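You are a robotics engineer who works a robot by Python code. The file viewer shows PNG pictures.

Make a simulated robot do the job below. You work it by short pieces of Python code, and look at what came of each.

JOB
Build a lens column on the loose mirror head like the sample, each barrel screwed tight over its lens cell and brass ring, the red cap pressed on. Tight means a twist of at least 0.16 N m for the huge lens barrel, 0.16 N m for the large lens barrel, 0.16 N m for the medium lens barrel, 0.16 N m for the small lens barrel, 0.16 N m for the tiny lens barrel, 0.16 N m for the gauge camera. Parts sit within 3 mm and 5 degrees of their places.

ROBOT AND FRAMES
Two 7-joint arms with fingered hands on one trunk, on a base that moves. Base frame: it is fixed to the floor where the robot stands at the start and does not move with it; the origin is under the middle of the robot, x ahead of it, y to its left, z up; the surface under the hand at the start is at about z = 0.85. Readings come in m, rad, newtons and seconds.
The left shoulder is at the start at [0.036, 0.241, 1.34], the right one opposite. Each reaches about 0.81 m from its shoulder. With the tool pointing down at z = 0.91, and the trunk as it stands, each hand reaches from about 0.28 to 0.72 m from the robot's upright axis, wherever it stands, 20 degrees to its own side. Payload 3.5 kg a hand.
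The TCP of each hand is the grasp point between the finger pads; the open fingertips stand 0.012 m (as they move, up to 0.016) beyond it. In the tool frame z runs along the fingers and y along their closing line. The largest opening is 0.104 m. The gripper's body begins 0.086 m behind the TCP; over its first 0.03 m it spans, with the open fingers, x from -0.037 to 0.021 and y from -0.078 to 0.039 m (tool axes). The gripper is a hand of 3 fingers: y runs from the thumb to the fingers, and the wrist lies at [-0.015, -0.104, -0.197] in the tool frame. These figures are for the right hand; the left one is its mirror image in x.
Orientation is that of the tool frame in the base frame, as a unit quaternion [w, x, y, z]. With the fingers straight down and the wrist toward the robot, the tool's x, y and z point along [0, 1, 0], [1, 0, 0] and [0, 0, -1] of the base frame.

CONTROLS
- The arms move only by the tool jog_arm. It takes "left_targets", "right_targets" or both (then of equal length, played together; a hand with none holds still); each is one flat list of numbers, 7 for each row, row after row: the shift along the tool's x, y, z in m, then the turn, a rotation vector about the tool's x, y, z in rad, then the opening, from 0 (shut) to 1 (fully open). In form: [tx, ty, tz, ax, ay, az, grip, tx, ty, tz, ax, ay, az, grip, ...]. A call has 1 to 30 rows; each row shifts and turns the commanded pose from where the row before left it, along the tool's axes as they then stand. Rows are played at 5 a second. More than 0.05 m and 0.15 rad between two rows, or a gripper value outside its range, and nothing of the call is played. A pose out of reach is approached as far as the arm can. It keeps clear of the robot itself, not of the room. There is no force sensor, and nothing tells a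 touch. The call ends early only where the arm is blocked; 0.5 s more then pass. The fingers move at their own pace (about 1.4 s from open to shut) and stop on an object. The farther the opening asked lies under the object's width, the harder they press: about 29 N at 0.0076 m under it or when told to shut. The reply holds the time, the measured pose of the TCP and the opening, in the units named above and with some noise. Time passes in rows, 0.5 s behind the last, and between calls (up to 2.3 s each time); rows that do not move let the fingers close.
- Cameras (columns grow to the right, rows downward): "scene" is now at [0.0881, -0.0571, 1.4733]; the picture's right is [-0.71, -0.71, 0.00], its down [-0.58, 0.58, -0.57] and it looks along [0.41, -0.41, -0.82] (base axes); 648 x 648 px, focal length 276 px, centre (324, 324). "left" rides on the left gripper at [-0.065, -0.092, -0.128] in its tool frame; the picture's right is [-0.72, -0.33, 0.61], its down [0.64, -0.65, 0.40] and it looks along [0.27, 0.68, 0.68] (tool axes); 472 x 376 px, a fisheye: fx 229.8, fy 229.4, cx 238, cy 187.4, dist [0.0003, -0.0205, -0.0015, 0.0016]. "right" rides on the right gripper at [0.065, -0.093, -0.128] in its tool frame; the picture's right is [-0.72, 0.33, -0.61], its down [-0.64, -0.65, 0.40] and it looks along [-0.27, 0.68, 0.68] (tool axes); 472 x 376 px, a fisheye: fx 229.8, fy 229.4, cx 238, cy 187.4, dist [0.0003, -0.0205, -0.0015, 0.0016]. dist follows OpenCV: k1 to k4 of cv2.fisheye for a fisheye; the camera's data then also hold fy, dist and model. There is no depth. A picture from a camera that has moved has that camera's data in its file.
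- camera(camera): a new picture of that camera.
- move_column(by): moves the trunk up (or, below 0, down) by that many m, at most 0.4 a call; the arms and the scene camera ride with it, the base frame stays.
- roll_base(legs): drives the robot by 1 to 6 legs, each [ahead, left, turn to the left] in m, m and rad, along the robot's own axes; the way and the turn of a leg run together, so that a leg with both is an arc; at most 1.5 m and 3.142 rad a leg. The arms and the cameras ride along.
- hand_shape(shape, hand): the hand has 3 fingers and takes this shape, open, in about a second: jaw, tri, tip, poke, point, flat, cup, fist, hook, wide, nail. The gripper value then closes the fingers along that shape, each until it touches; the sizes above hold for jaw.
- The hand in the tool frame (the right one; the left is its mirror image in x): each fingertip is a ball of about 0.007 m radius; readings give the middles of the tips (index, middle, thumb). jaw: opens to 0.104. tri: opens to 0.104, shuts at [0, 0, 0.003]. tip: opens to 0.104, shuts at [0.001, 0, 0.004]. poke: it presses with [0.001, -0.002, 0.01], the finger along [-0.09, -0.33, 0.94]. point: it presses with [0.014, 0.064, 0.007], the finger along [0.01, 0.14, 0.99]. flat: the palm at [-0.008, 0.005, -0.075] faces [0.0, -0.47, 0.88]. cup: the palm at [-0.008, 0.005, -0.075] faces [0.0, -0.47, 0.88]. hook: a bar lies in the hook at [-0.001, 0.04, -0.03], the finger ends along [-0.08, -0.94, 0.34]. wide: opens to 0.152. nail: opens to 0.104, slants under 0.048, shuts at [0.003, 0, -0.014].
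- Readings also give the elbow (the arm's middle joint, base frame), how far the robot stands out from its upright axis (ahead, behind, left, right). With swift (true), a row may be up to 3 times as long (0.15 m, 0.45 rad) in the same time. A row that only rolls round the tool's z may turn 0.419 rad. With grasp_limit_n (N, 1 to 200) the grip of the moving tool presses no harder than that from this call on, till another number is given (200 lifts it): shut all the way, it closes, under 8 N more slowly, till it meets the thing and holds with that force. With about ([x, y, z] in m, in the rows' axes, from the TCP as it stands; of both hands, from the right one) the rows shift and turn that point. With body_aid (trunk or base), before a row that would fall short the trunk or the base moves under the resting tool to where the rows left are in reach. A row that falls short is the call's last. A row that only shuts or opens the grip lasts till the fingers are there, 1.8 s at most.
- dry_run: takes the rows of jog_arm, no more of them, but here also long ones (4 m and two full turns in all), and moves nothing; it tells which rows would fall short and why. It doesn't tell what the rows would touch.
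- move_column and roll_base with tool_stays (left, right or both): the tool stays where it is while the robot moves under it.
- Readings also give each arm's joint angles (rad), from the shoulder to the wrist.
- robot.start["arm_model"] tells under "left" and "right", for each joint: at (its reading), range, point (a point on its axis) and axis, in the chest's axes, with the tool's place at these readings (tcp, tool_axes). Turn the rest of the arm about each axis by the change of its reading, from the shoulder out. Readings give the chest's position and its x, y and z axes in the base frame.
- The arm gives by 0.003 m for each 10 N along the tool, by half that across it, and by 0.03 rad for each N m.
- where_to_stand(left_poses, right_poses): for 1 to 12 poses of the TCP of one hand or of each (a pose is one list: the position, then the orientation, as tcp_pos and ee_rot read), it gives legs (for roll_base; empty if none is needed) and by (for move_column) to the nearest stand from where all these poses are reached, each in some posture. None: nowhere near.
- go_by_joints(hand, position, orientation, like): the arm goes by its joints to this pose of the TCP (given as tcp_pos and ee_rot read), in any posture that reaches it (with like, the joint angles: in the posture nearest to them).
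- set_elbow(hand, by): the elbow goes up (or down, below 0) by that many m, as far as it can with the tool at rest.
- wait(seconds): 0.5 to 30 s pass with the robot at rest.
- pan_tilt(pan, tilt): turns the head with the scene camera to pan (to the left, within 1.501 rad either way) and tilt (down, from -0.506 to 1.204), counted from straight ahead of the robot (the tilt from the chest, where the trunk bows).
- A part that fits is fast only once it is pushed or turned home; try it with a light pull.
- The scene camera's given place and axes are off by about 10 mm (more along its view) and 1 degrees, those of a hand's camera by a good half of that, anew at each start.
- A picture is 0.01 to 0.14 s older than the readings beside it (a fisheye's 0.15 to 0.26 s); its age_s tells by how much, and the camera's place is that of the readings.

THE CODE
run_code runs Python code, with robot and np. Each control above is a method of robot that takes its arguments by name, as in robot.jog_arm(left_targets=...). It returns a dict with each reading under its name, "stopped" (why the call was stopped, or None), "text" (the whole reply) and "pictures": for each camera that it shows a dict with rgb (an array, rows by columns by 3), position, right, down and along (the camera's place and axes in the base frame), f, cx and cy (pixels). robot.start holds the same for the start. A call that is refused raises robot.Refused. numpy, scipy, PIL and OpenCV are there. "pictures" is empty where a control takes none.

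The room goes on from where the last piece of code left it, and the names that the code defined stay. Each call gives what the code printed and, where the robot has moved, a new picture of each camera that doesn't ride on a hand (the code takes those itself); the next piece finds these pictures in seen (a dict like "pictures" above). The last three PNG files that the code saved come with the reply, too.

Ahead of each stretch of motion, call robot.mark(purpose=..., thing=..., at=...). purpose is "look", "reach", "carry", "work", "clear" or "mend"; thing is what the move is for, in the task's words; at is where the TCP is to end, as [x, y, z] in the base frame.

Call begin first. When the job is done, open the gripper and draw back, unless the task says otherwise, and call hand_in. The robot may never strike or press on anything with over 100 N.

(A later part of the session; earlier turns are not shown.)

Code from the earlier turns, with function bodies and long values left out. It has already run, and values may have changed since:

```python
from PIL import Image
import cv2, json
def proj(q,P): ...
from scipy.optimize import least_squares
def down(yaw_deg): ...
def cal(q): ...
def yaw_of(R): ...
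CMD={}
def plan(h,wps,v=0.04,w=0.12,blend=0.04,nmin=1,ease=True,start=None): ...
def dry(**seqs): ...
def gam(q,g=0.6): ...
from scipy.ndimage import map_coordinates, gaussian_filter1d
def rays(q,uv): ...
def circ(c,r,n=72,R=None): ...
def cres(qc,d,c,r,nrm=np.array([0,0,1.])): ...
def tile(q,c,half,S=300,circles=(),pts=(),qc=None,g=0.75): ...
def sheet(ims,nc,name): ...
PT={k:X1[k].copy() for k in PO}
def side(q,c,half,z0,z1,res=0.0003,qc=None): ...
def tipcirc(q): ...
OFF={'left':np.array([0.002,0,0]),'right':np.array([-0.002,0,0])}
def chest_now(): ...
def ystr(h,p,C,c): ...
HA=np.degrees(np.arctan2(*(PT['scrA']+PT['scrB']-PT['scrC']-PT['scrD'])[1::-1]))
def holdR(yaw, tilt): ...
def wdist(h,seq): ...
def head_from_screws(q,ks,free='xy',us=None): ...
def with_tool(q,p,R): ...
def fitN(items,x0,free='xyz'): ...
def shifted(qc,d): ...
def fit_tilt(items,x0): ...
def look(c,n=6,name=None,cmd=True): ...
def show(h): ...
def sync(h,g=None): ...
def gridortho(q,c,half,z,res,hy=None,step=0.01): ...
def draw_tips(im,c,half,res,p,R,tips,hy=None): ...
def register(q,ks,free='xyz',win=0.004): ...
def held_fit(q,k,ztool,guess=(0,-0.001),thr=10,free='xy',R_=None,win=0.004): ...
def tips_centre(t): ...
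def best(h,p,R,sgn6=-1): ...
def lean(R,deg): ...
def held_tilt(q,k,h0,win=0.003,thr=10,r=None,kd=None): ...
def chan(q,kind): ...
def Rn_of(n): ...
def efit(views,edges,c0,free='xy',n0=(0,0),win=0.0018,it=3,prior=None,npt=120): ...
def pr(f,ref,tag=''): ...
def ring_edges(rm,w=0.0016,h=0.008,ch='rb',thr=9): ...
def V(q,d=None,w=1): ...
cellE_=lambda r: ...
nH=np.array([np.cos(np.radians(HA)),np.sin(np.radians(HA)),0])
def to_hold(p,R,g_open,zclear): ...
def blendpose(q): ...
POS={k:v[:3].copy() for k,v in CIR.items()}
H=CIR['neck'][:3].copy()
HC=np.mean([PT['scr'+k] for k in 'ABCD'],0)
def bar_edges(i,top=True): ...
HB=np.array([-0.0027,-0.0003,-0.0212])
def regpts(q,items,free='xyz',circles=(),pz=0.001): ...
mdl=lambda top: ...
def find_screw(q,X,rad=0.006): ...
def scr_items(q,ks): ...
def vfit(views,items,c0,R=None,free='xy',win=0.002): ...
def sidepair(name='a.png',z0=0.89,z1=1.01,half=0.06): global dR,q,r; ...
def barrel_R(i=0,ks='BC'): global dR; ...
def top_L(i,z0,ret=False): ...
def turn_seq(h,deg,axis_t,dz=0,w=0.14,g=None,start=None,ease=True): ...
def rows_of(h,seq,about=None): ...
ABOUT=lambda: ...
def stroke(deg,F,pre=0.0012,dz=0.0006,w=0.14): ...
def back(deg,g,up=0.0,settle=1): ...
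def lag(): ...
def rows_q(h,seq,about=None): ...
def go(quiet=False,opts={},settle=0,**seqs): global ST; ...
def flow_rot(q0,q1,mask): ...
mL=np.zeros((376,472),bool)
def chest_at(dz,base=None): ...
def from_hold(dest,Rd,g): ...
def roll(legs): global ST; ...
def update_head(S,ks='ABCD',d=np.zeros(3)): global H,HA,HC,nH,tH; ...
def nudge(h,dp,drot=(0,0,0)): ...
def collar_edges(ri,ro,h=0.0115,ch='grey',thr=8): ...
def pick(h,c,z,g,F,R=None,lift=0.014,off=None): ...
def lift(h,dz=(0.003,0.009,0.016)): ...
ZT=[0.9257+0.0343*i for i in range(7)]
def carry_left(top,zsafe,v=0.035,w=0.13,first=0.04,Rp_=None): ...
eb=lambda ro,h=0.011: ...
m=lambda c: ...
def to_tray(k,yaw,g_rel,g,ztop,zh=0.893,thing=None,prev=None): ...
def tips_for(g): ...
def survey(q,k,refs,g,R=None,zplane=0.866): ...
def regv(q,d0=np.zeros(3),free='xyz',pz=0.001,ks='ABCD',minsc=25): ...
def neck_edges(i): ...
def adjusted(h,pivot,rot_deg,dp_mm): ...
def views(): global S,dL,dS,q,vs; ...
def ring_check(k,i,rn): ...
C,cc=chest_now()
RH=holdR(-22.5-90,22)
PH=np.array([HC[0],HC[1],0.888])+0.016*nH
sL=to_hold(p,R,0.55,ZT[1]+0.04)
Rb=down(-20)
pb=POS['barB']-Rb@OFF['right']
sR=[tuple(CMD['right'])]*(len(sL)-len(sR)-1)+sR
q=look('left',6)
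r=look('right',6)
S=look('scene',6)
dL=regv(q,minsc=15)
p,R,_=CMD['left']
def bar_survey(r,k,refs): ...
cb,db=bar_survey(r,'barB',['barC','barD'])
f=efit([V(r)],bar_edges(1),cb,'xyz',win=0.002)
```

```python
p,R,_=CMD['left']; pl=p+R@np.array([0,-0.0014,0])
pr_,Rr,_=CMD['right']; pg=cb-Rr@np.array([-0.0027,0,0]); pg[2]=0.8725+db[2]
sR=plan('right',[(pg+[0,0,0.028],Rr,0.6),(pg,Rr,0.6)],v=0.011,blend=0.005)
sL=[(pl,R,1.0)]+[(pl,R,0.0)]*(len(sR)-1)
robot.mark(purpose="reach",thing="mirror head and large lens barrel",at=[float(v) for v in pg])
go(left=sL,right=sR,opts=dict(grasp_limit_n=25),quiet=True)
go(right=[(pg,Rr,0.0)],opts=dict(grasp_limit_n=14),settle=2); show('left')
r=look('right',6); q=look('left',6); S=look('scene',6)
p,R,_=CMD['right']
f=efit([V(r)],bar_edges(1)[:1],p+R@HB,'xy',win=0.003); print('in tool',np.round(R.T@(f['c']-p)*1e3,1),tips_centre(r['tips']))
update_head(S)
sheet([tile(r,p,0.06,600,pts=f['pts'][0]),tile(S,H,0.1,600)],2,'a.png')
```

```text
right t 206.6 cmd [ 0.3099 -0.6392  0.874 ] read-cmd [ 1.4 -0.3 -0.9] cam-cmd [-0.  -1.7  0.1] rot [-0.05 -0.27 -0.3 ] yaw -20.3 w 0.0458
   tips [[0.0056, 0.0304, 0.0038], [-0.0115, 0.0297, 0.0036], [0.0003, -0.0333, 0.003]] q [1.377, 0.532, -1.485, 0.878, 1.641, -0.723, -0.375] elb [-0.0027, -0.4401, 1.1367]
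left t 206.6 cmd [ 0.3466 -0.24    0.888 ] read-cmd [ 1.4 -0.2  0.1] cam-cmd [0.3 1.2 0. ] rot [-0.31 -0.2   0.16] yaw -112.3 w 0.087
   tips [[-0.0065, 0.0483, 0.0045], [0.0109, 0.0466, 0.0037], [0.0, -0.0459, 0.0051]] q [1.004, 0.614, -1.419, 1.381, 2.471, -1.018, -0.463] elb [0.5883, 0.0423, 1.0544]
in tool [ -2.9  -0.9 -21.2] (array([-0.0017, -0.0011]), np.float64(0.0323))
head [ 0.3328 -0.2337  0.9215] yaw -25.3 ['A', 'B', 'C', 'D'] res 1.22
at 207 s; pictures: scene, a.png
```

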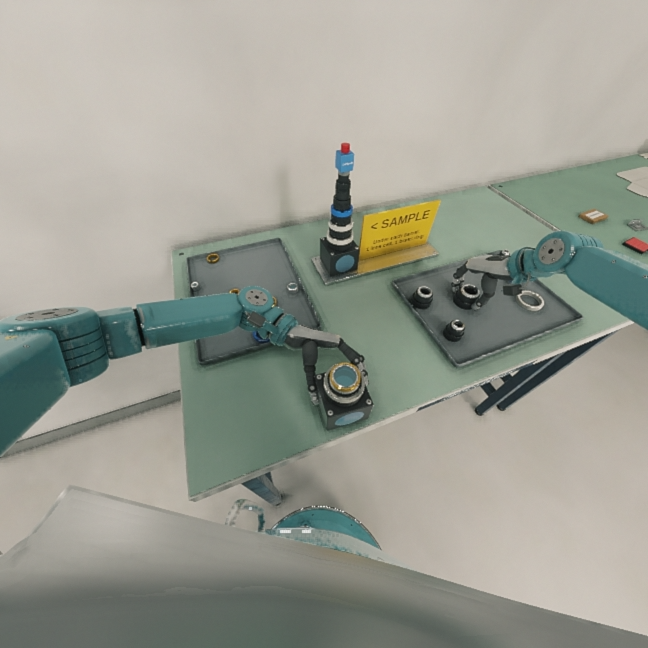

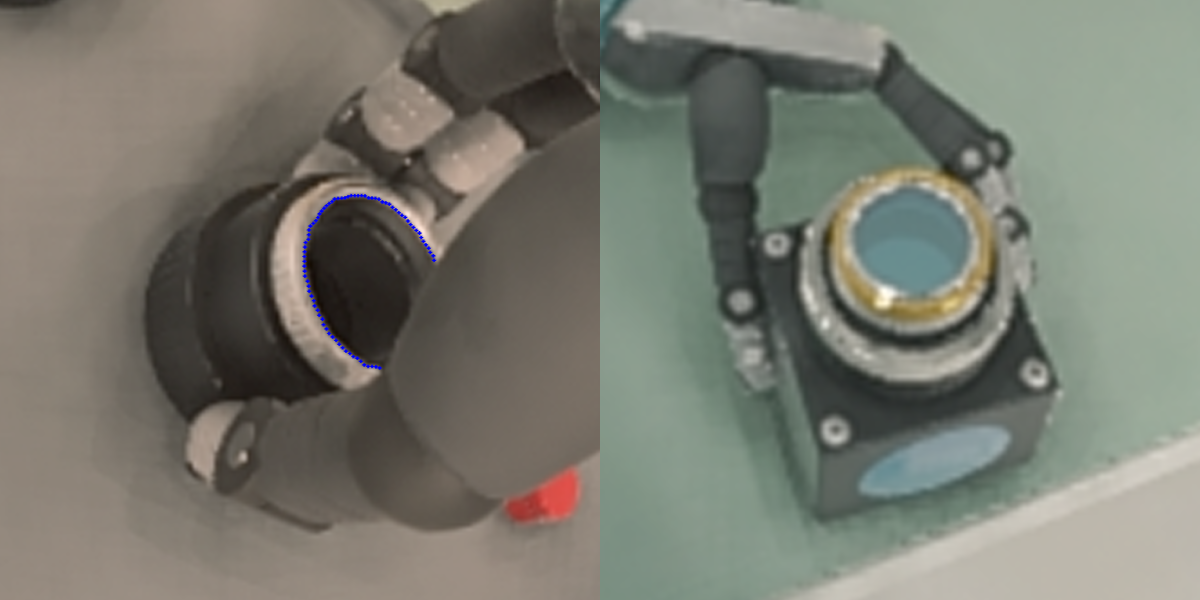

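```python
update_head(S,'ACD'); dL=regv(q,minsc=15)
HB=np.array([-0.0029,-0.0009,-0.0212]); AX=HB[:2].copy()
def carry_right(i,yaw,hov=0.006,v=0.04,w=0.14,top=None):
    p,R,g=CMD['right']; y0=yaw_of(R); Re=down(yaw); e=np.array([H[0],H[1],top or ZT[i]+0.0082+hov+0.039])-Re@HB; zs=e[2]+0.012
    d=np.r_[(p-e)[:2]/np.linalg.norm((p-e)[:2]),0]; m=(p+e)/2; dy=yaw-y0
    return [(p+[0,0,0.004],R,g)]+plan('right',[(p+[0,0,0.055],None,None),([m[0],m[1],zs],down(y0+0.42*dy),None),(np.r_[e[:2],zs]+0.05*d,down(y0+0.8*dy),None),(np.r_[e[:2],zs],down(y0+0.96*dy),None),(e,Re,None)],v=v,w=w,blend=0.02,start=[p+[0,0,0.004],R,g])
for yaw in (150,170,190):
    s=carry_right(1,yaw); print(yaw,end=' '); dry(right=s)
def thin(s,n=3): return s[n-1::n]+([s[-1]] if len(s)%n else [])
for yaw,deg in ((170,200),(170,230),(170,260),(190,280)):
    s=carry_right(1,yaw); e=s[-1]; lo=(e[0]-[0,0,0.017],e[1],0.0); t=turn_seq('right',-deg,AX,0,w=0.4,start=list(lo),ease=False)
    print(yaw,deg,len(thin(s)),end=' '); dry(right=thin(s)+[lo]+t)
```

```text
head [ 0.3318 -0.2341  0.9215] yaw -26.6 ['A', 'C', 'D'] res 0.18
left reg [ 1.36 -0.76  0.61] 0.34 {'A': (24, 44), 'B': (17, 47), 'C': (0, 2), 'D': (15, 21)}
150 25 rows: every row is in reach
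170 28 rows: every row is in reach
190 30 rows: every row is in reach
170 200 10 20 rows: every row is in reach
170 230 10 22 rows: every row is in reach
170 260 10 23 rows: every row is in reach
190 280 10 24 rows: every row is in reach
at 207 s; pictures: scene
```

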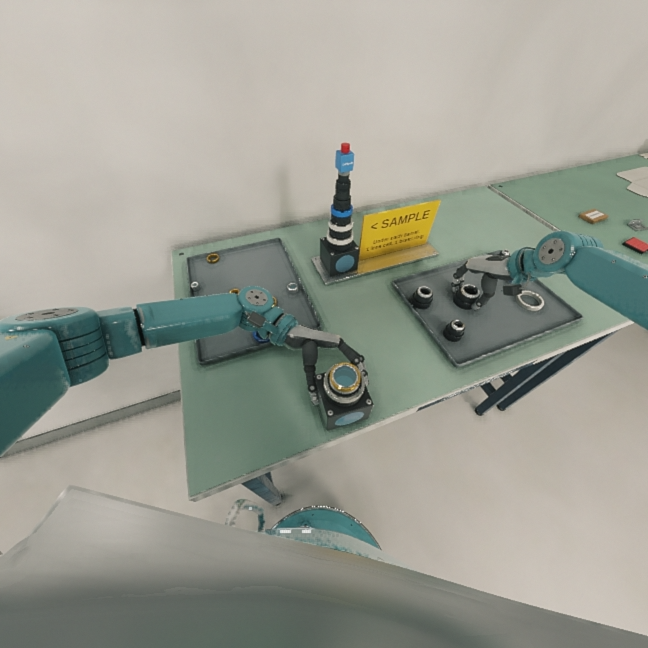

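```python
s=carry_right(1,185)
robot.mark(purpose="carry",thing="large lens barrel",at=[float(H[0]),float(H[1]),0.976])
go(right=s,settle=3)
r=look('right',8); q=look('left',8); S=look('scene',6)
dL=regv(q,dL,minsc=15); dR=regv(r,minsc=15)
p,R,g=CMD['right']
f=efit([V(r,dR)],bar_edges(1)[:1],p+R@HB-dR,'xy',win=.002); print('in tool',np.round(R.T@(f['c']+dR-p)*1e3,1)); pr(f,H,'barrel top')
T=np.array([H[0],H[1],ZT[1]])
sheet([tile(r,T+[0,0,0.01],0.075,750,circles=[circ(f['c'],0.01685,40),circ(f['c']-[0,0,.039],0.02685,40),circ(T-[0,0,.0082],0.0328,40)],qc=V(r,dR)[1]),side(q,H,0.06,0.92,1.04,0.00016,qc=V(q,dL)[1])],2,'a.png')
```

```text
right t 214.0 cmd [ 0.3312 -0.237   0.992 ] read-cmd [ 0.6  0.3 -0.1] cam-cmd [-1.  -1.   0.8] rot [ 0.02 -0.21 -0.09] yaw -175.1 w 0.0457
   tips [[0.006, 0.0295, 0.004], [-0.011, 0.0307, 0.0037], [0.0003, -0.0333, 0.003]] q [1.735, -0.187, -1.719, 1.368, 1.969, -1.99, -2.595] elb [0.1897, -0.3439, 1.2246]
left reg [ 0.27 -1.01 -0.39] 0.11 {'A': (24, 42), 'B': (18, 54), 'C': (0, 1), 'D': (14, 13)}
right reg [1.26 1.84 0.76] 0.24 {'A': (24, 108), 'B': (24, 98), 'C': (1, 11), 'D': (0, 2)}
in tool [ -2.4  -1.6 -21.2]
barrel top [-0.51 -2.26 86.81] tilt [0. 0.] bias 0.0 dr 0.0 n 55 rms 0.35
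at 214 s; pictures: scene, a.png
```

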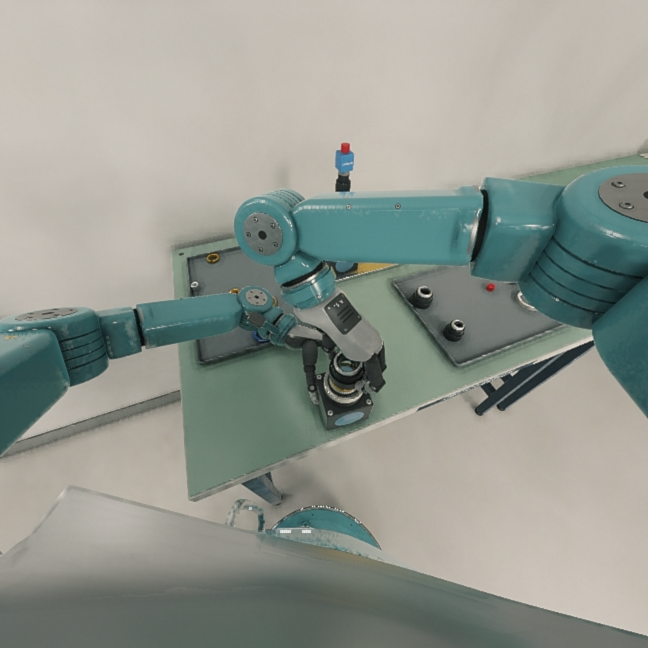

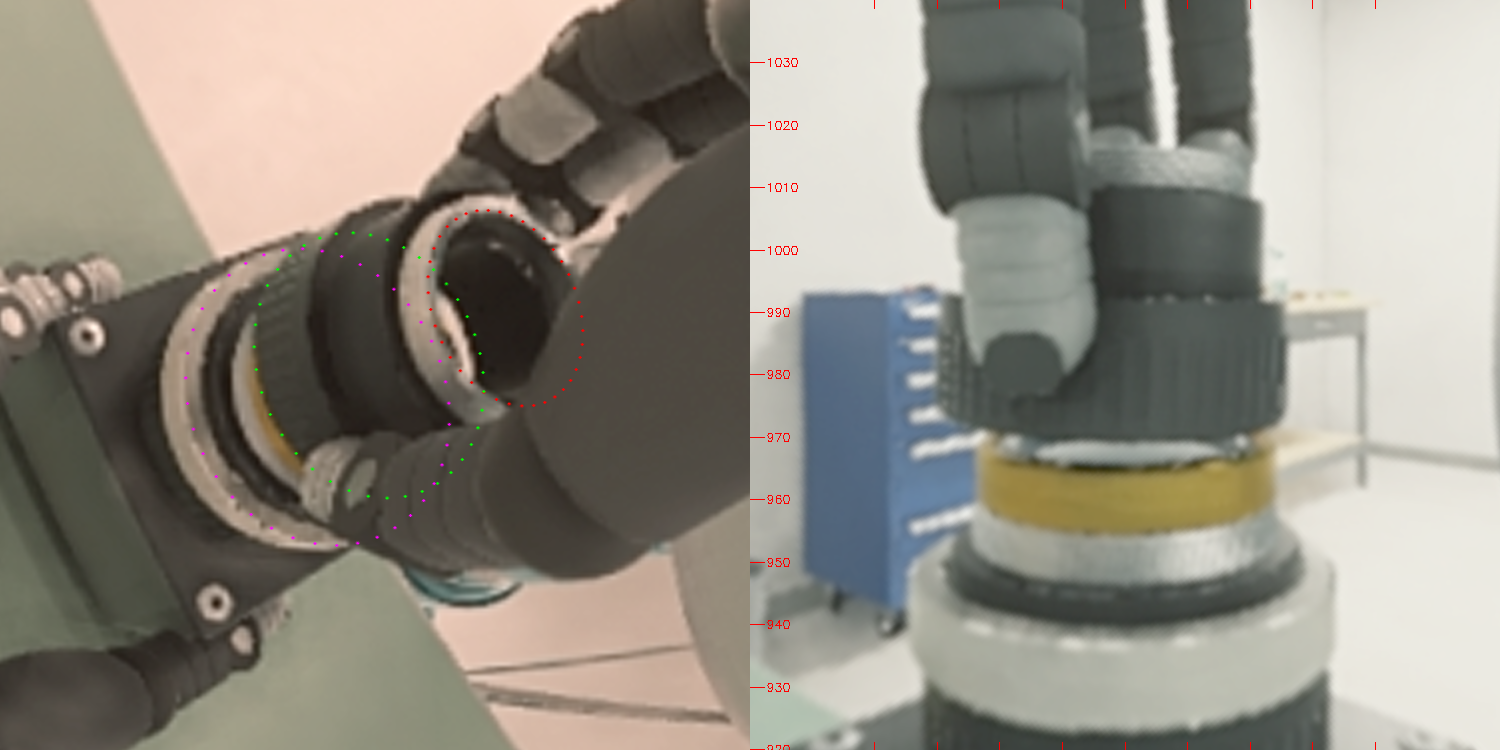

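```python
dS=regv(S,free='xy')
def silh(q,qc,z0,z1,r0,win=0.004,c=None):
    """left and right outline of the column between two heights, in mm along t; returns centre, half width, t"""
    c=H if c is None else c
    d=np.asarray(c)[:2]-qc['position'][:2]; d/=np.linalg.norm(d); t=np.array([d[1],-d[0],0]); o=[]
    for sg in (-1,1):
        U=sg*np.linspace(r0-win,r0+win,81); Z=np.linspace(z0,z1,9)
        uv=proj(qc,np.array([c[0],c[1],0])+U[None,:,None]*t+Z[:,None,None]*np.array([0,0,1.]))
        I=np.stack([map_coordinates(q['rgb'][...,k].astype(float),[uv[...,1]-.5,uv[...,0]-.5],order=3) for k in range(3)],-1)
        g=np.linalg.norm(gaussian_filter1d(I,3,axis=1,order=1),axis=2); o.append(np.median(U[np.argmax(g[:,5:-5],1)+5]))
    return round((o[0]+o[1])/2*1e3,2),round((o[1]-o[0])/2*1e3,2),np.round(t[:2],2)
def bar_check(i,c0):
    rs=0.0306-0.00375*i; e=[(rs,-0.039,-1,70,'up','grey',6)]; VV={'R':V(r,dR),'L':V(q,dL),'S':V(S,dS)}
    for k in 'RS': pr(efit([VV[k]],bar_edges(i)[:1],c0,'xy',win=.002),H,'top '+k)
    for k in 'RLS': pr(efit([VV[k]],e,c0,'xy',win=.002),H,'rim '+k)
    f=efit(list(VV.values()),e,c0,'xyz',win=.002); pr(f,H,'rim all')
    ft=efit([VV['R'],VV['S']],bar_edges(i)[:1],c0,'xyz',win=.002); pr(ft,H,'top RS')
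    zb=f['c'][2]-0.039; print('skirt',silh(q,VV['L'][1],zb+0.003,zb+0.015,rs,0.005),'ring',silh(q,VV['L'][1],ZT[i]+0.001,ZT[i]+0.006,rs-0.003,0.002))
    sheet([tile(v[0],f['c']-[0,0,.03],0.05,600,circles=[circ(f['c']-[0,0,.039],rs,40),circ(ft['c'],rs-0.01,40)],qc=v[1]) for v in VV.values()],3,'a.png'); return f
f=bar_check(1,f['c'])
```

```text
scene reg [0.03 0.01 0.  ] 0.11 {'A': (24, 45), 'B': (4, 7), 'C': (24, 43), 'D': (24, 52)}
top R [-0.51 -2.26 86.81] tilt [0. 0.] bias 0.0 dr 0.0 n 55 rms 0.35
top S [-0.64 -1.44 86.81] tilt [0. 0.] bias 0.0 dr 0.0 n 81 rms 0.27
rim R [-0.34 -2.56 86.81] tilt [0. 0.] bias 0.0 dr 0.0 n 27 rms 0.26
rim L [-2.43 -1.6  86.81] tilt [0. 0.] bias 0.0 dr 0.0 n 34 rms 0.29
rim S [-0.3  -2.33 86.81] tilt [0. 0.] bias 0.0 dr 0.0 n 33 rms 0.33
rim all [-0.11 -2.33 87.03] tilt [0. 0.] bias 0.0 dr 0.0 n 89 rms 0.31
top RS [-0.68 -1.73 86.63] tilt [0. 0.] bias 0.0 dr 0.0 n 130 rms 0.31
skirt (np.float64(-2.06), np.float64(28.04), array([-0.31,  0.95])) ring (np.float64(0.08), np.float64(23.98), array([-0.31,  0.95]))
at 214 s; pictures: a.png
```

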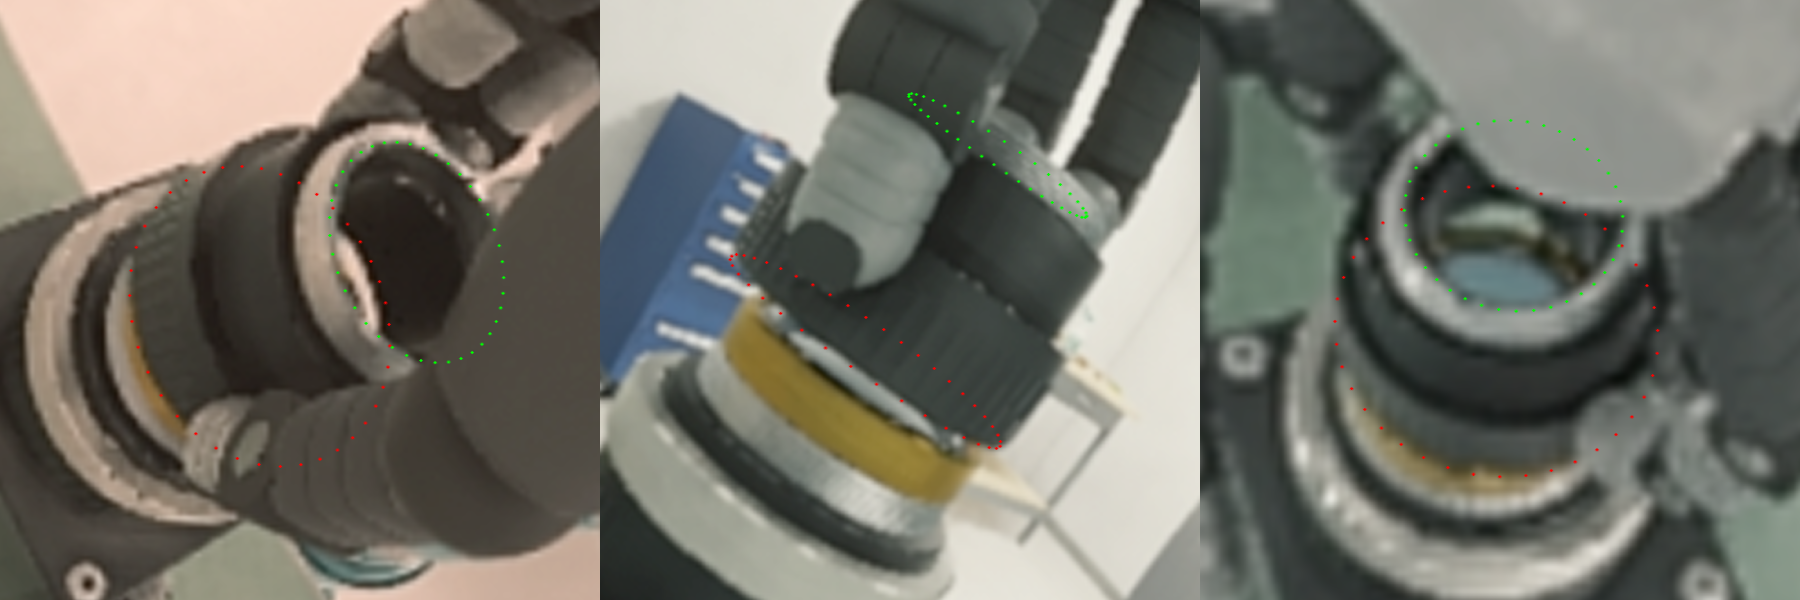

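```python
p,R,g=CMD['right']; p1=p+np.array([0.0002,0.0022,0])
go(right=[(p1-[0,0,z],R,0.0) for z in (0.0015,0.0035,0.006,0.009,0.012,0.0145,0.0157)],settle=2)
r=look('right',8); q=look('left',8); S=look('scene',6)
dL=regv(q,dL,minsc=15); dR=regv(r,minsc=15); dS=regv(S,free='xy')
p,R,g=CMD['right']
ft=efit([V(r,dR),V(S,dS)],bar_edges(1)[:1],p+R@HB-dR,'xyz',win=.002); pr(ft,np.array([H[0],H[1],ZT[2]]),'top RS'); print('in tool',np.round(R.T@(ft['c']+dR-p)*1e3,1))
f=top_L(1,ft['c'][2])
Image.fromarray(side(q,H,0.06,0.92,1.04,0.00016,qc=V(q,dL)[1])).save('a.png')
Image.fromarray((gam(q)['rgb']*(0.5+0.5*mL[...,None])).astype(np.uint8)).resize((944,752)).save('b.png')
```

```text
right t 215.8 cmd [ 0.3314 -0.2348  0.9763] read-cmd [-0.3 -0.5 -0.2] cam-cmd [ 0.4 -0.5  0.6] rot [-0.04 -0.12  0.05] yaw -175.0 w 0.0453
   tips [[0.006, 0.0295, 0.004], [-0.011, 0.0307, 0.0037], [0.0003, -0.0333, 0.003]] q [1.703, -0.195, -1.738, 1.36, 1.943, -1.972, -2.599] elb [0.1908, -0.3397, 1.215]
left reg [ 0.26 -1.01 -0.46] 0.17 {'A': (24, 41), 'B': (17, 51), 'C': (0, 1), 'D': (14, 15)}
right reg [1.24 1.85 0.98] 0.11 {'A': (24, 132), 'B': (24, 110), 'C': (8, 30), 'D': (4, 5)}
scene reg [-0.06  0.07  0.  ] 0.1 {'A': (24, 43), 'B': (0, 0), 'C': (24, 41), 'D': (24, 53)}
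top RS [ 0.09 -0.98  1.78] tilt [0. 0.] bias 0.0 dr 0.0 n 118 rms 0.37
in tool [ -1.4  -1.9 -20.7]
Traceback (most recent call last):
  File "code110", line 7, in <module>
    f=top_L(1,ft['c'][2])
  File "code66", line 4, in top_L
    f=efit([V(q,dL)],[(ro,-0.005,-1,60,'down','grey',10)],np.array([H[0],H[1],z0]),'z',win=.0035,it=4)
  File "code49", line 29, in efit
    s=least_squares(f,x[ix],loss='cauchy',f_scale=0.35,x_scale=np.array([1e-3,1e-3,1e-3,.02,.02,.3,3e-4])[ix]); x[ix]=s.x
  File "code49", line 28, in f
    return np.concatenate(o)
           ~~~~~~~~~~~~~~^^^
ValueError: need at least one array to concatenate
at 216 s; pictures: scene
```

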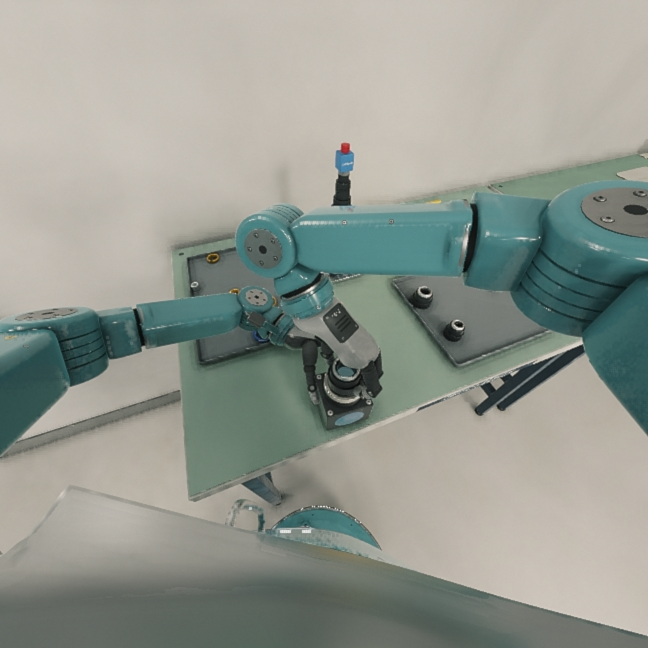

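```python
def unwrap(q,qc,r,z0,z1,az=55,res=0.0001,n=45,c=None):
    c=H if c is None else c
    a0=np.arctan2(*(qc['position'][:2]-c[:2])[::-1]); A=a0+np.radians(np.linspace(-az,az,n)); Z=np.arange(z0,z1,res)
    P=np.stack(np.broadcast_arrays(c[0]+r*np.cos(A)[None],c[1]+r*np.sin(A)[None],Z[:,None]),-1); uv=proj(qc,P)
    return Z,map_coordinates(chan(q,'grey'),[uv[...,1]-.5,uv[...,0]-.5],order=3)
def zedge(q,qc,r,z0,win=0.003,sg=1,thr=1.0,**kw):
    """height of a horizontal edge on the cylinder r; sg=+1: brighter above"""
    Z,I=unwrap(q,qc,r,z0-win-0.001,z0+win+0.001,**kw); g=sg*gaussian_filter1d(I,4,axis=0,order=1)[10:-10]; j=g.argmax(0); ok=(g.max(0)>thr)&(j>0)&(j<len(g)-1)
    if ok.sum()<4: return np.nan,0,0
    z=Z[10:-10][j[ok]]; m=np.median(z); k=np.abs(z-m)<0.0005; return z[k].mean(),int(k.sum()),round(z[k].std()*1e3,2)
def heights(i):
    qc=V(q,dL)[1]; ro=0.0239-0.00375*i
    a=zedge(q,qc,ro,ZT[i+1]-0.005+0.0015,0.0035); b=zedge(q,qc,ro+0.0067,ZT[i+1]-0.039+0.0015,0.0035,-1)
    print('neck foot: top-nominal %.2f'%((a[0]+0.005-ZT[i+1])*1e3),a[1:],'| skirt foot %.2f'%((b[0]+0.039-ZT[i+1])*1e3),b[1:]); return a[0]+0.005
heights(1)
Image.fromarray(side(q,H,0.06,0.92,1.04,0.00016,qc=V(q,dL)[1])).save('a.png')
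Image.fromarray((gam(q)['rgb']*(0.5+0.5*mL[...,None])).astype(np.uint8)).resize((944,752)).save('b.png')
```

```text
neck foot: top-nominal 3.05 (24, np.float64(0.25)) | skirt foot 2.88 (44, np.float64(0.23))
at 216 s; pictures: a.png, b.png
```

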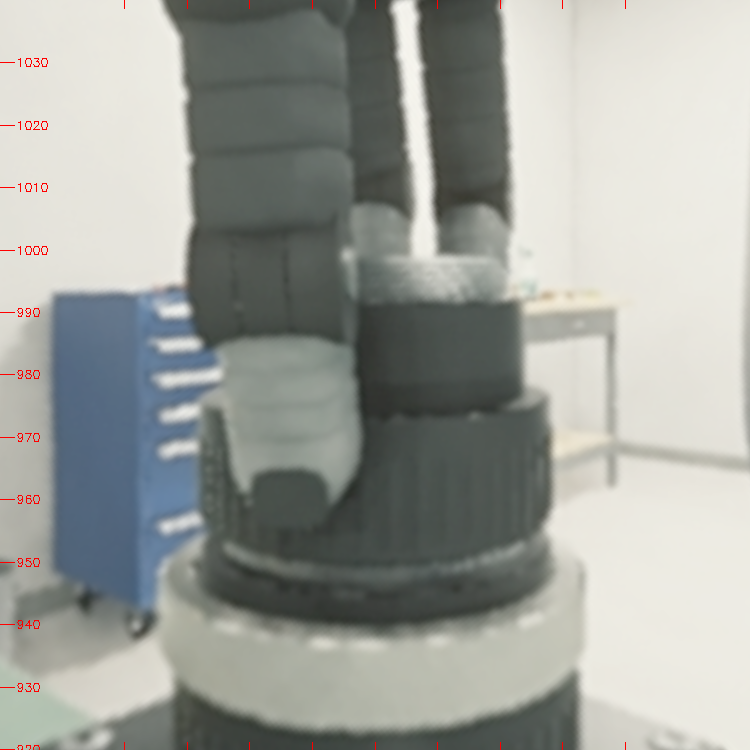

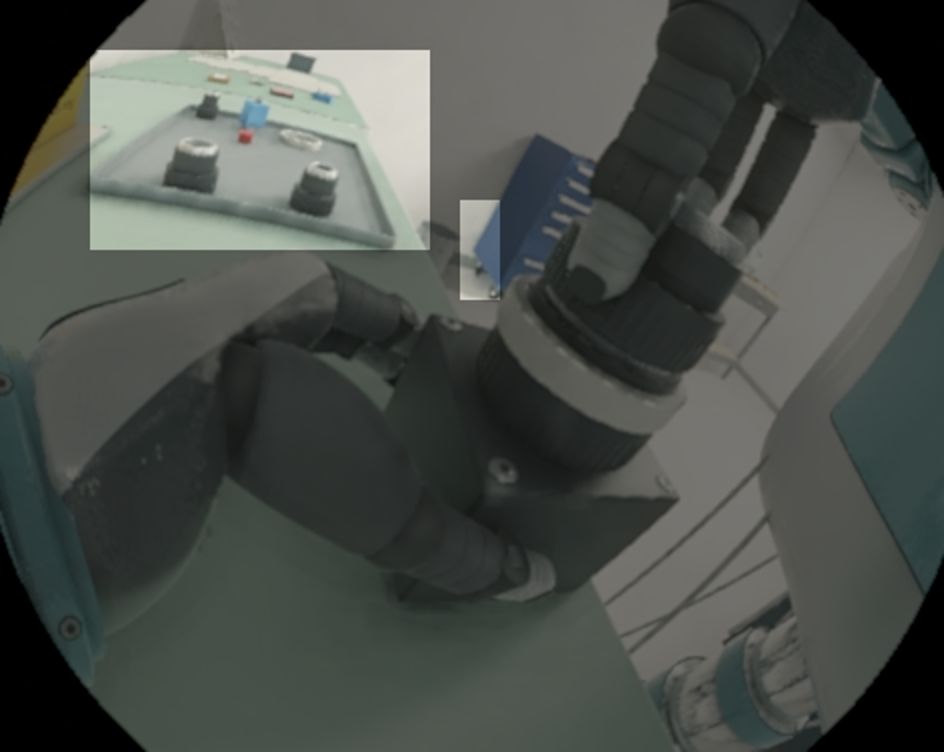

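```python
AX=np.array([-0.0024,-0.0011]); qref=q
def status(i):
    global r,q,S,dR,dL
    r=look('right',6); q=look('left',6); dL=regv(q,dL,minsc=15)
    try: dR=regv(r,minsc=40)
    except Exception as e: print('no dR')
    heights(i); print('left cam turn',flow_rot(qref,q,mL))
    sheet([tile(r,np.array([H[0],H[1],ZT[i]+0.01]),0.075,600,qc=V(r,dR)[1]),side(q,H,0.06,ZT[i]-0.045,ZT[i]+0.075,0.0002,qc=V(q,dL)[1])],2,'a.png')
robot.mark(purpose="work",thing="large lens barrel",at=[float(v) for v in CMD['right'][0]])
stroke(275,14,pre=0.001,dz=0.0005)
status(1)
```

```text
right t 224.4 cmd [ 0.3347 -0.2334  0.9748] read-cmd [ 0.7 -0.4  0.4] cam-cmd [-0.4 -1.8  1.7] rot [-0.26 -0.2  -0.02] yaw -90.0 w 0.0445
   tips [[0.006, 0.0295, 0.004], [-0.011, 0.0307, 0.0037], [0.0003, -0.0333, 0.003]] q [1.691, -0.099, -1.721, 1.965, 1.208, -2.012, 2.637] elb [0.1715, -0.3625, 1.2117]
left reg [-0.04 -0.91 -0.47] 0.13 {'A': (23, 41), 'B': (17, 49), 'C': (0, 2), 'D': (13, 22)}
right reg [-0.69  3.24  0.65] 0.17 {'A': (24, 79), 'B': (10, 38), 'C': (3, 2), 'D': (24, 89)}
neck foot: top-nominal 2.20 (41, np.float64(0.2)) | skirt foot 2.46 (8, np.float64(0.26))
left cam turn (array([-0.048, -0.061, -0.044]), 59, 84)
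at 224 s; pictures: scene, a.png
```

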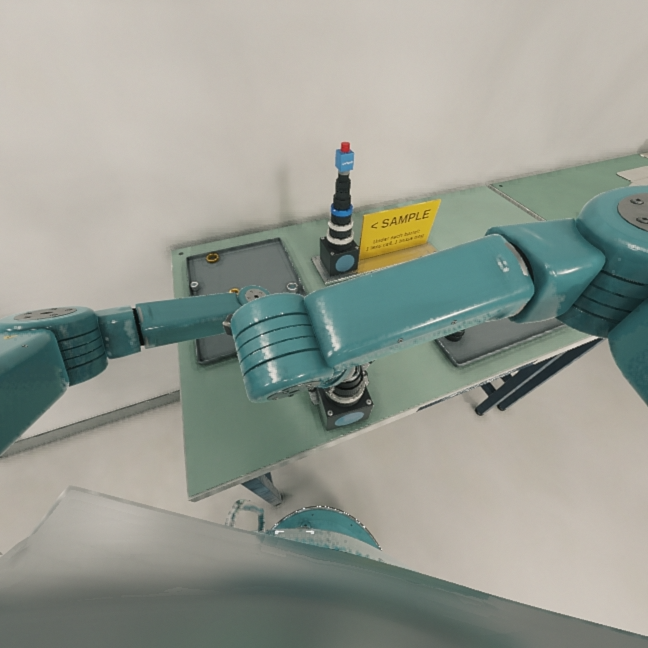

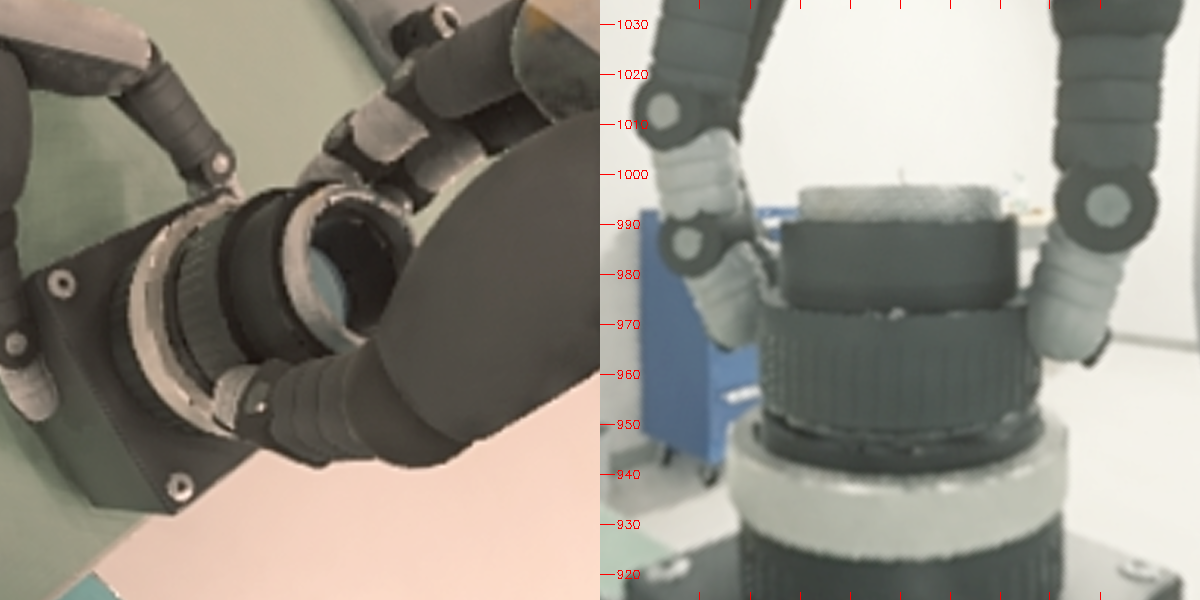

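```python
def back(deg,g,up=0.0,settle=1,w=0.24,dp=(0,0)):
    p,R,_=CMD['right']
    s=[(p,R,g)]
    if up: s+=[(p+[dp[0],dp[1],up],R,g)]
    s+=turn_seq('right',deg,AX,0,w=w,g=g,start=list(s[-1]))
    return go(right=s,opts=ABOUT(),settle=settle,quiet=True)
back(275,0.65,up=0.0005)
show('right'); q=look('left',4); heights(1)
stroke(275,14,pre=0.0005,dz=0.0008)
status(1)
```

```text
right t 230.2 cmd [ 0.3314 -0.2347  0.9753] read-cmd [ 0.5  0.4 -1.2] cam-cmd [ 1.6 -0.6  0. ] rot [-0.23 -0.31  0.01] yaw -175.0 w 0.0693
   tips [[0.0069, 0.0396, 0.0041], [-0.0112, 0.0411, 0.0035], [0.0001, -0.0417, 0.0036]] q [1.714, -0.195, -1.752, 1.363, 1.948, -1.957, -2.601] elb [0.1881, -0.3407, 1.2215]
neck foot: top-nominal 1.97 (23, np.float64(0.18)) | skirt foot 1.99 (27, np.float64(0.19))
right t 239.5 cmd [ 0.3347 -0.2333  0.974 ] read-cmd [ 1.2  0.  -0.4] cam-cmd [ 1.2 -1.6  0.2] rot [-0.2  -0.47 -0.49] yaw -90.5 w 0.0451
   tips [[0.0076, 0.0268, 0.004], [-0.011, 0.0273, 0.0047], [0.0003, -0.0348, 0.0029]] q [1.679, -0.098, -1.724, 1.962, 1.199, -2.011, 2.641] elb [0.1699, -0.3629, 1.2127]
left reg [0.96 0.51 0.2 ] 0.67 {'A': (24, 35), 'B': (17, 49), 'C': (0, 1), 'D': (14, 19)}
right reg [-0.37  4.42  1.15] 0.95 {'A': (24, 91), 'B': (10, 46), 'C': (2, 4), 'D': (24, 41)}
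neck foot: top-nominal 0.37 (38, np.float64(0.24)) | skirt foot -0.82 (18, np.float64(0.11))
left cam turn (array([ 0.181,  0.41 , -0.295]), 50, 84)
at 240 s; pictures: scene, a.png
```

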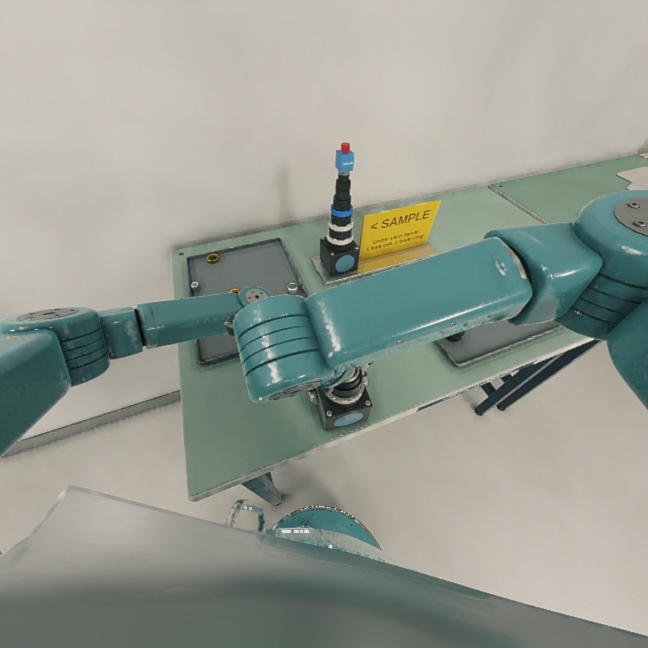

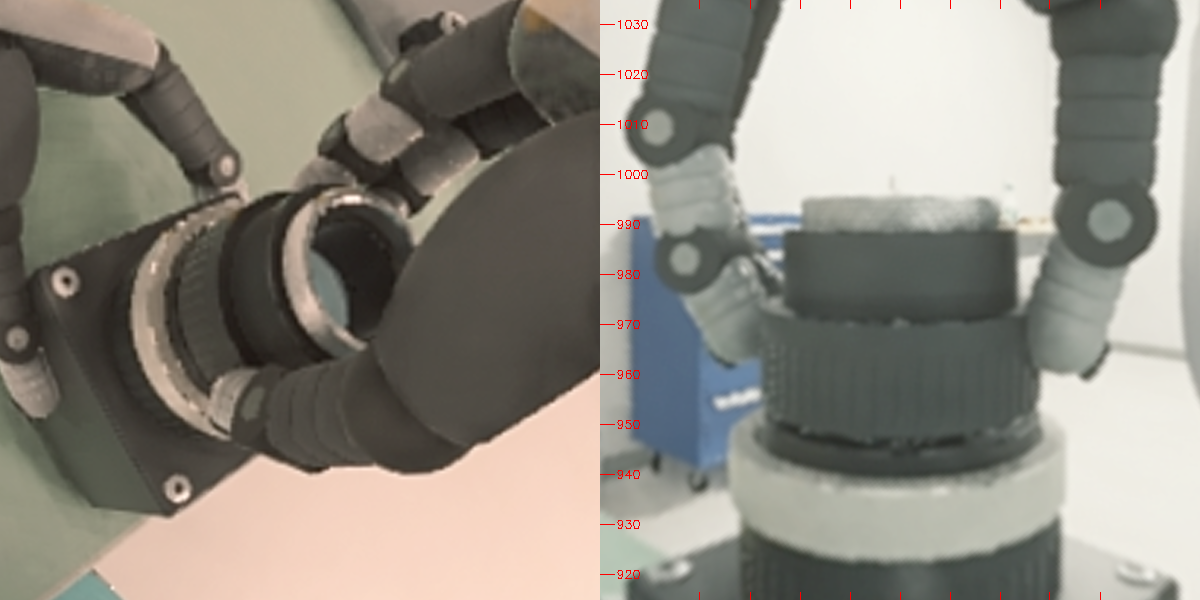

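```python
def hrel(q,d,i=1):
    qc=V(q,d)[1]; ro=0.0239-0.00375*i
    a=zedge(q,qc,ro,ZT[i+1]-0.005+0.0015,0.0035); t=zedge(q,qc,ro,ZT[i+1]+0.0015,0.003,1,az=45); b=zedge(q,qc,0.0328,ZT[1]-0.0192,0.003,1)
    print('neck foot %.2f'%((a[0]+0.005-ZT[i+1])*1e3),a[1:],'top %.2f'%((t[0]-ZT[i+1])*1e3),t[1:],'collar foot %.2f'%((b[0]-ZT[1]+0.0192)*1e3),b[1:])
hrel(qref,np.array([0.26,-1.01,-0.46])*1e-3); hrel(q,dL)
S=look('scene',8)
print({k:find_screw(S,PT['scr'+k],0.004)[1:] for k in 'ABCD'})
HC_old,HA_old=HC.copy(),HA
update_head(S,'ACD')
dL=regv(q,dL,minsc=15); dR=regv(r,minsc=40); hrel(q,dL)
a=gam(qref)['rgb'];b=gam(q)['rgb']
sheet([cv2.resize(x[80:330,160:400],None,fx=3.5,fy=3.5,interpolation=cv2.INTER_CUBIC) for x in (a,b)],2,'a.png')
Image.fromarray(tile(S,H,0.08,600)).save('b.png')
```

```text
neck foot 3.05 (24, np.float64(0.25)) top 3.25 (10, np.float64(0.23)) collar foot -0.81 (44, np.float64(0.27))
neck foot 0.37 (38, np.float64(0.24)) top 1.16 (45, np.float64(0.18)) collar foot -1.01 (43, np.float64(0.19))
{'A': (1, np.float64(2.0597488937009203)), 'B': (2, np.float64(10.605664898585815)), 'C': (24, np.float64(49.44374587763203)), 'D': (24, np.float64(52.4119449077015))}
head [ 0.3319 -0.2321  0.9215] yaw -27.3 ['C', 'D'] res 0.11
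left reg [ 0.86 -1.22  0.24] 0.35 {'A': (24, 35), 'B': (16, 49), 'C': (0, 3), 'D': (14, 19)}
right reg [-0.76  2.71  1.23] 0.7 {'A': (24, 92), 'B': (9, 46), 'C': (5, 4), 'D': (24, 104)}
neck foot 0.33 (37, np.float64(0.24)) top 1.13 (44, np.float64(0.16)) collar foot -1.02 (43, np.float64(0.25))
at 240 s; pictures: a.png, b.png
```

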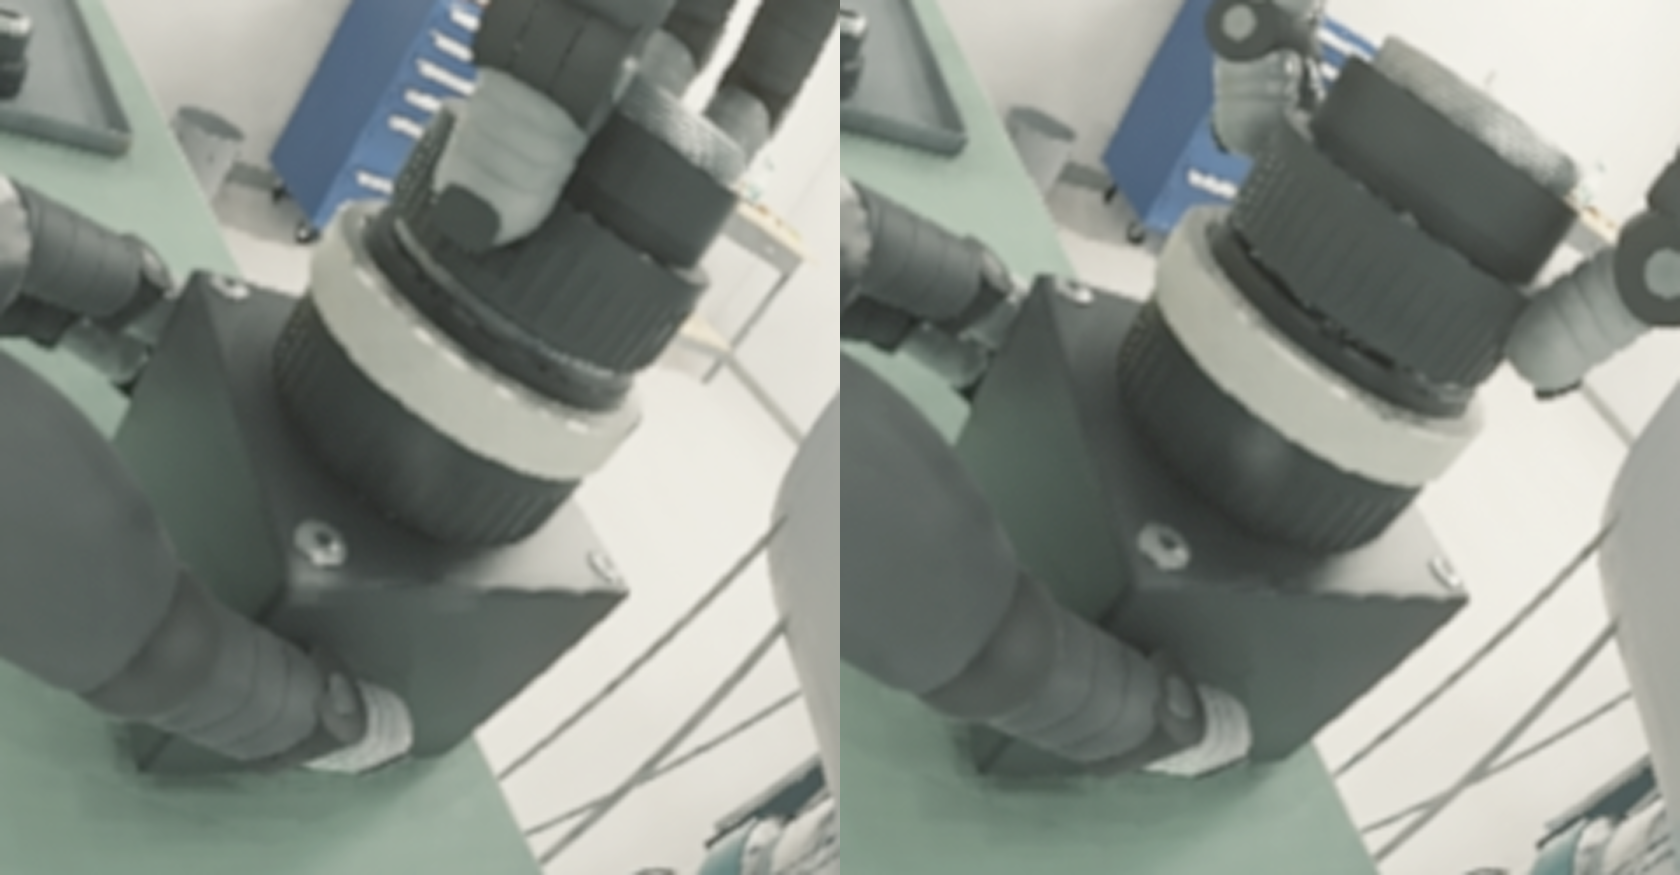

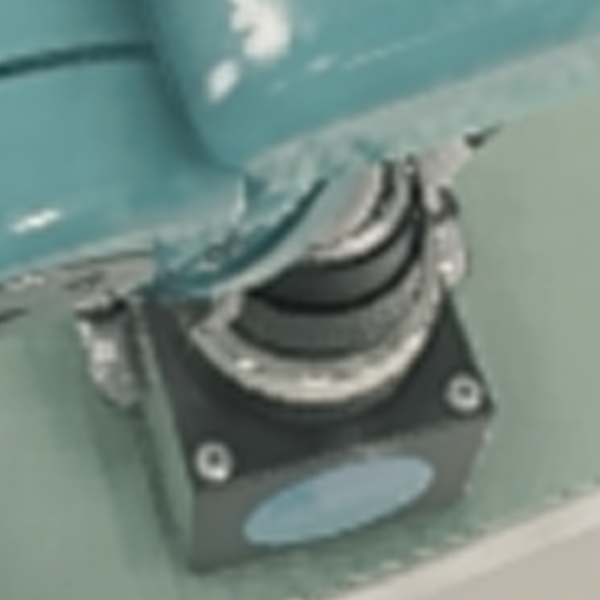

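```python
def strip(q,d,r,z0,z1,az=60,n=600):
    Z,I=unwrap(q,V(q,d)[1],r,z0,z1,az=az,n=n); return I[::-1]
def shift_deg(qa,qb,d,r,z0,z1,az=45,mx=25):
    A=strip(qa,d,r,z0,z1,az,int(az*10)+1); B=strip(qb,d,r,z0,z1,az,int(az*10)+1); hp=lambda I:I-gaussian_filter1d(I,15,axis=1); A=hp(A);B=hp(B); m=mx*5
    cs=[np.corrcoef(A[:,max(0,-s):A.shape[1]-max(0,s)].ravel(),B[:,max(0,s):A.shape[1]-max(0,-s)].ravel())[0,1] for s in range(-m,m+1)]
    cs=np.array(cs); pk=[j for j in range(1,2*m) if cs[j]>cs[j-1] and cs[j]>=cs[j+1]]; pk=sorted(pk,key=lambda j:-cs[j])[:4]
    return [((j-m)/5,round(float(cs[j]),2)) for j in pk]
qa=look('left',10); ra=look('right',10)
AX2=np.array([-0.0026,-0.0035])
s=turn_seq('right',-10,AX2,0,w=0.07); dry(right=s)
go(right=s,settle=2)
qb=look('left',10); rb=look('right',10)
print('left cam turn',flow_rot(qref,qb,mL))
print('skirt',shift_deg(qa,qb,dL,0.02685,ZT[2]-0.04,ZT[2]-0.018),'neck',shift_deg(qa,qb,dL,0.0202,ZT[2]-0.005,ZT[2]+0.001))
im=np.vstack([strip(x,dL,0.02685,ZT[2]-0.043,ZT[2]+0.002,60,1200) for x in (qa,qb)]); Image.fromarray(np.clip((im/255)**0.6*330-30,0,255).astype(np.uint8)).save('a.png')
```

```text
4 rows: every row is in reach
right t 240.8 cmd [ 0.3341 -0.2337  0.974 ] read-cmd [ 0.5 -0.1  0.2] cam-cmd [ 0.5 -0.8 -1.4] rot [-0.31 -0.19 -0.41] yaw -100.4 w 0.0451
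   tips [[0.0076, 0.0268, 0.004], [-0.011, 0.0273, 0.0047], [0.0003, -0.0348, 0.0029]] q [1.709, -0.138, -1.742, 1.88, 1.314, -2.014, 2.782] elb [0.1799, -0.352, 1.2196]
left cam turn (array([ 0.133,  0.298, -0.29 ]), 47, 84)
skirt [(-19.0, 0.27), (2.2, 0.21), (18.8, 0.2), (11.8, 0.17)] neck [(0.0, 0.35), (-3.4, 0.27), (19.8, 0.18), (-21.2, 0.06)]
at 241 s; pictures: scene, a.png
```

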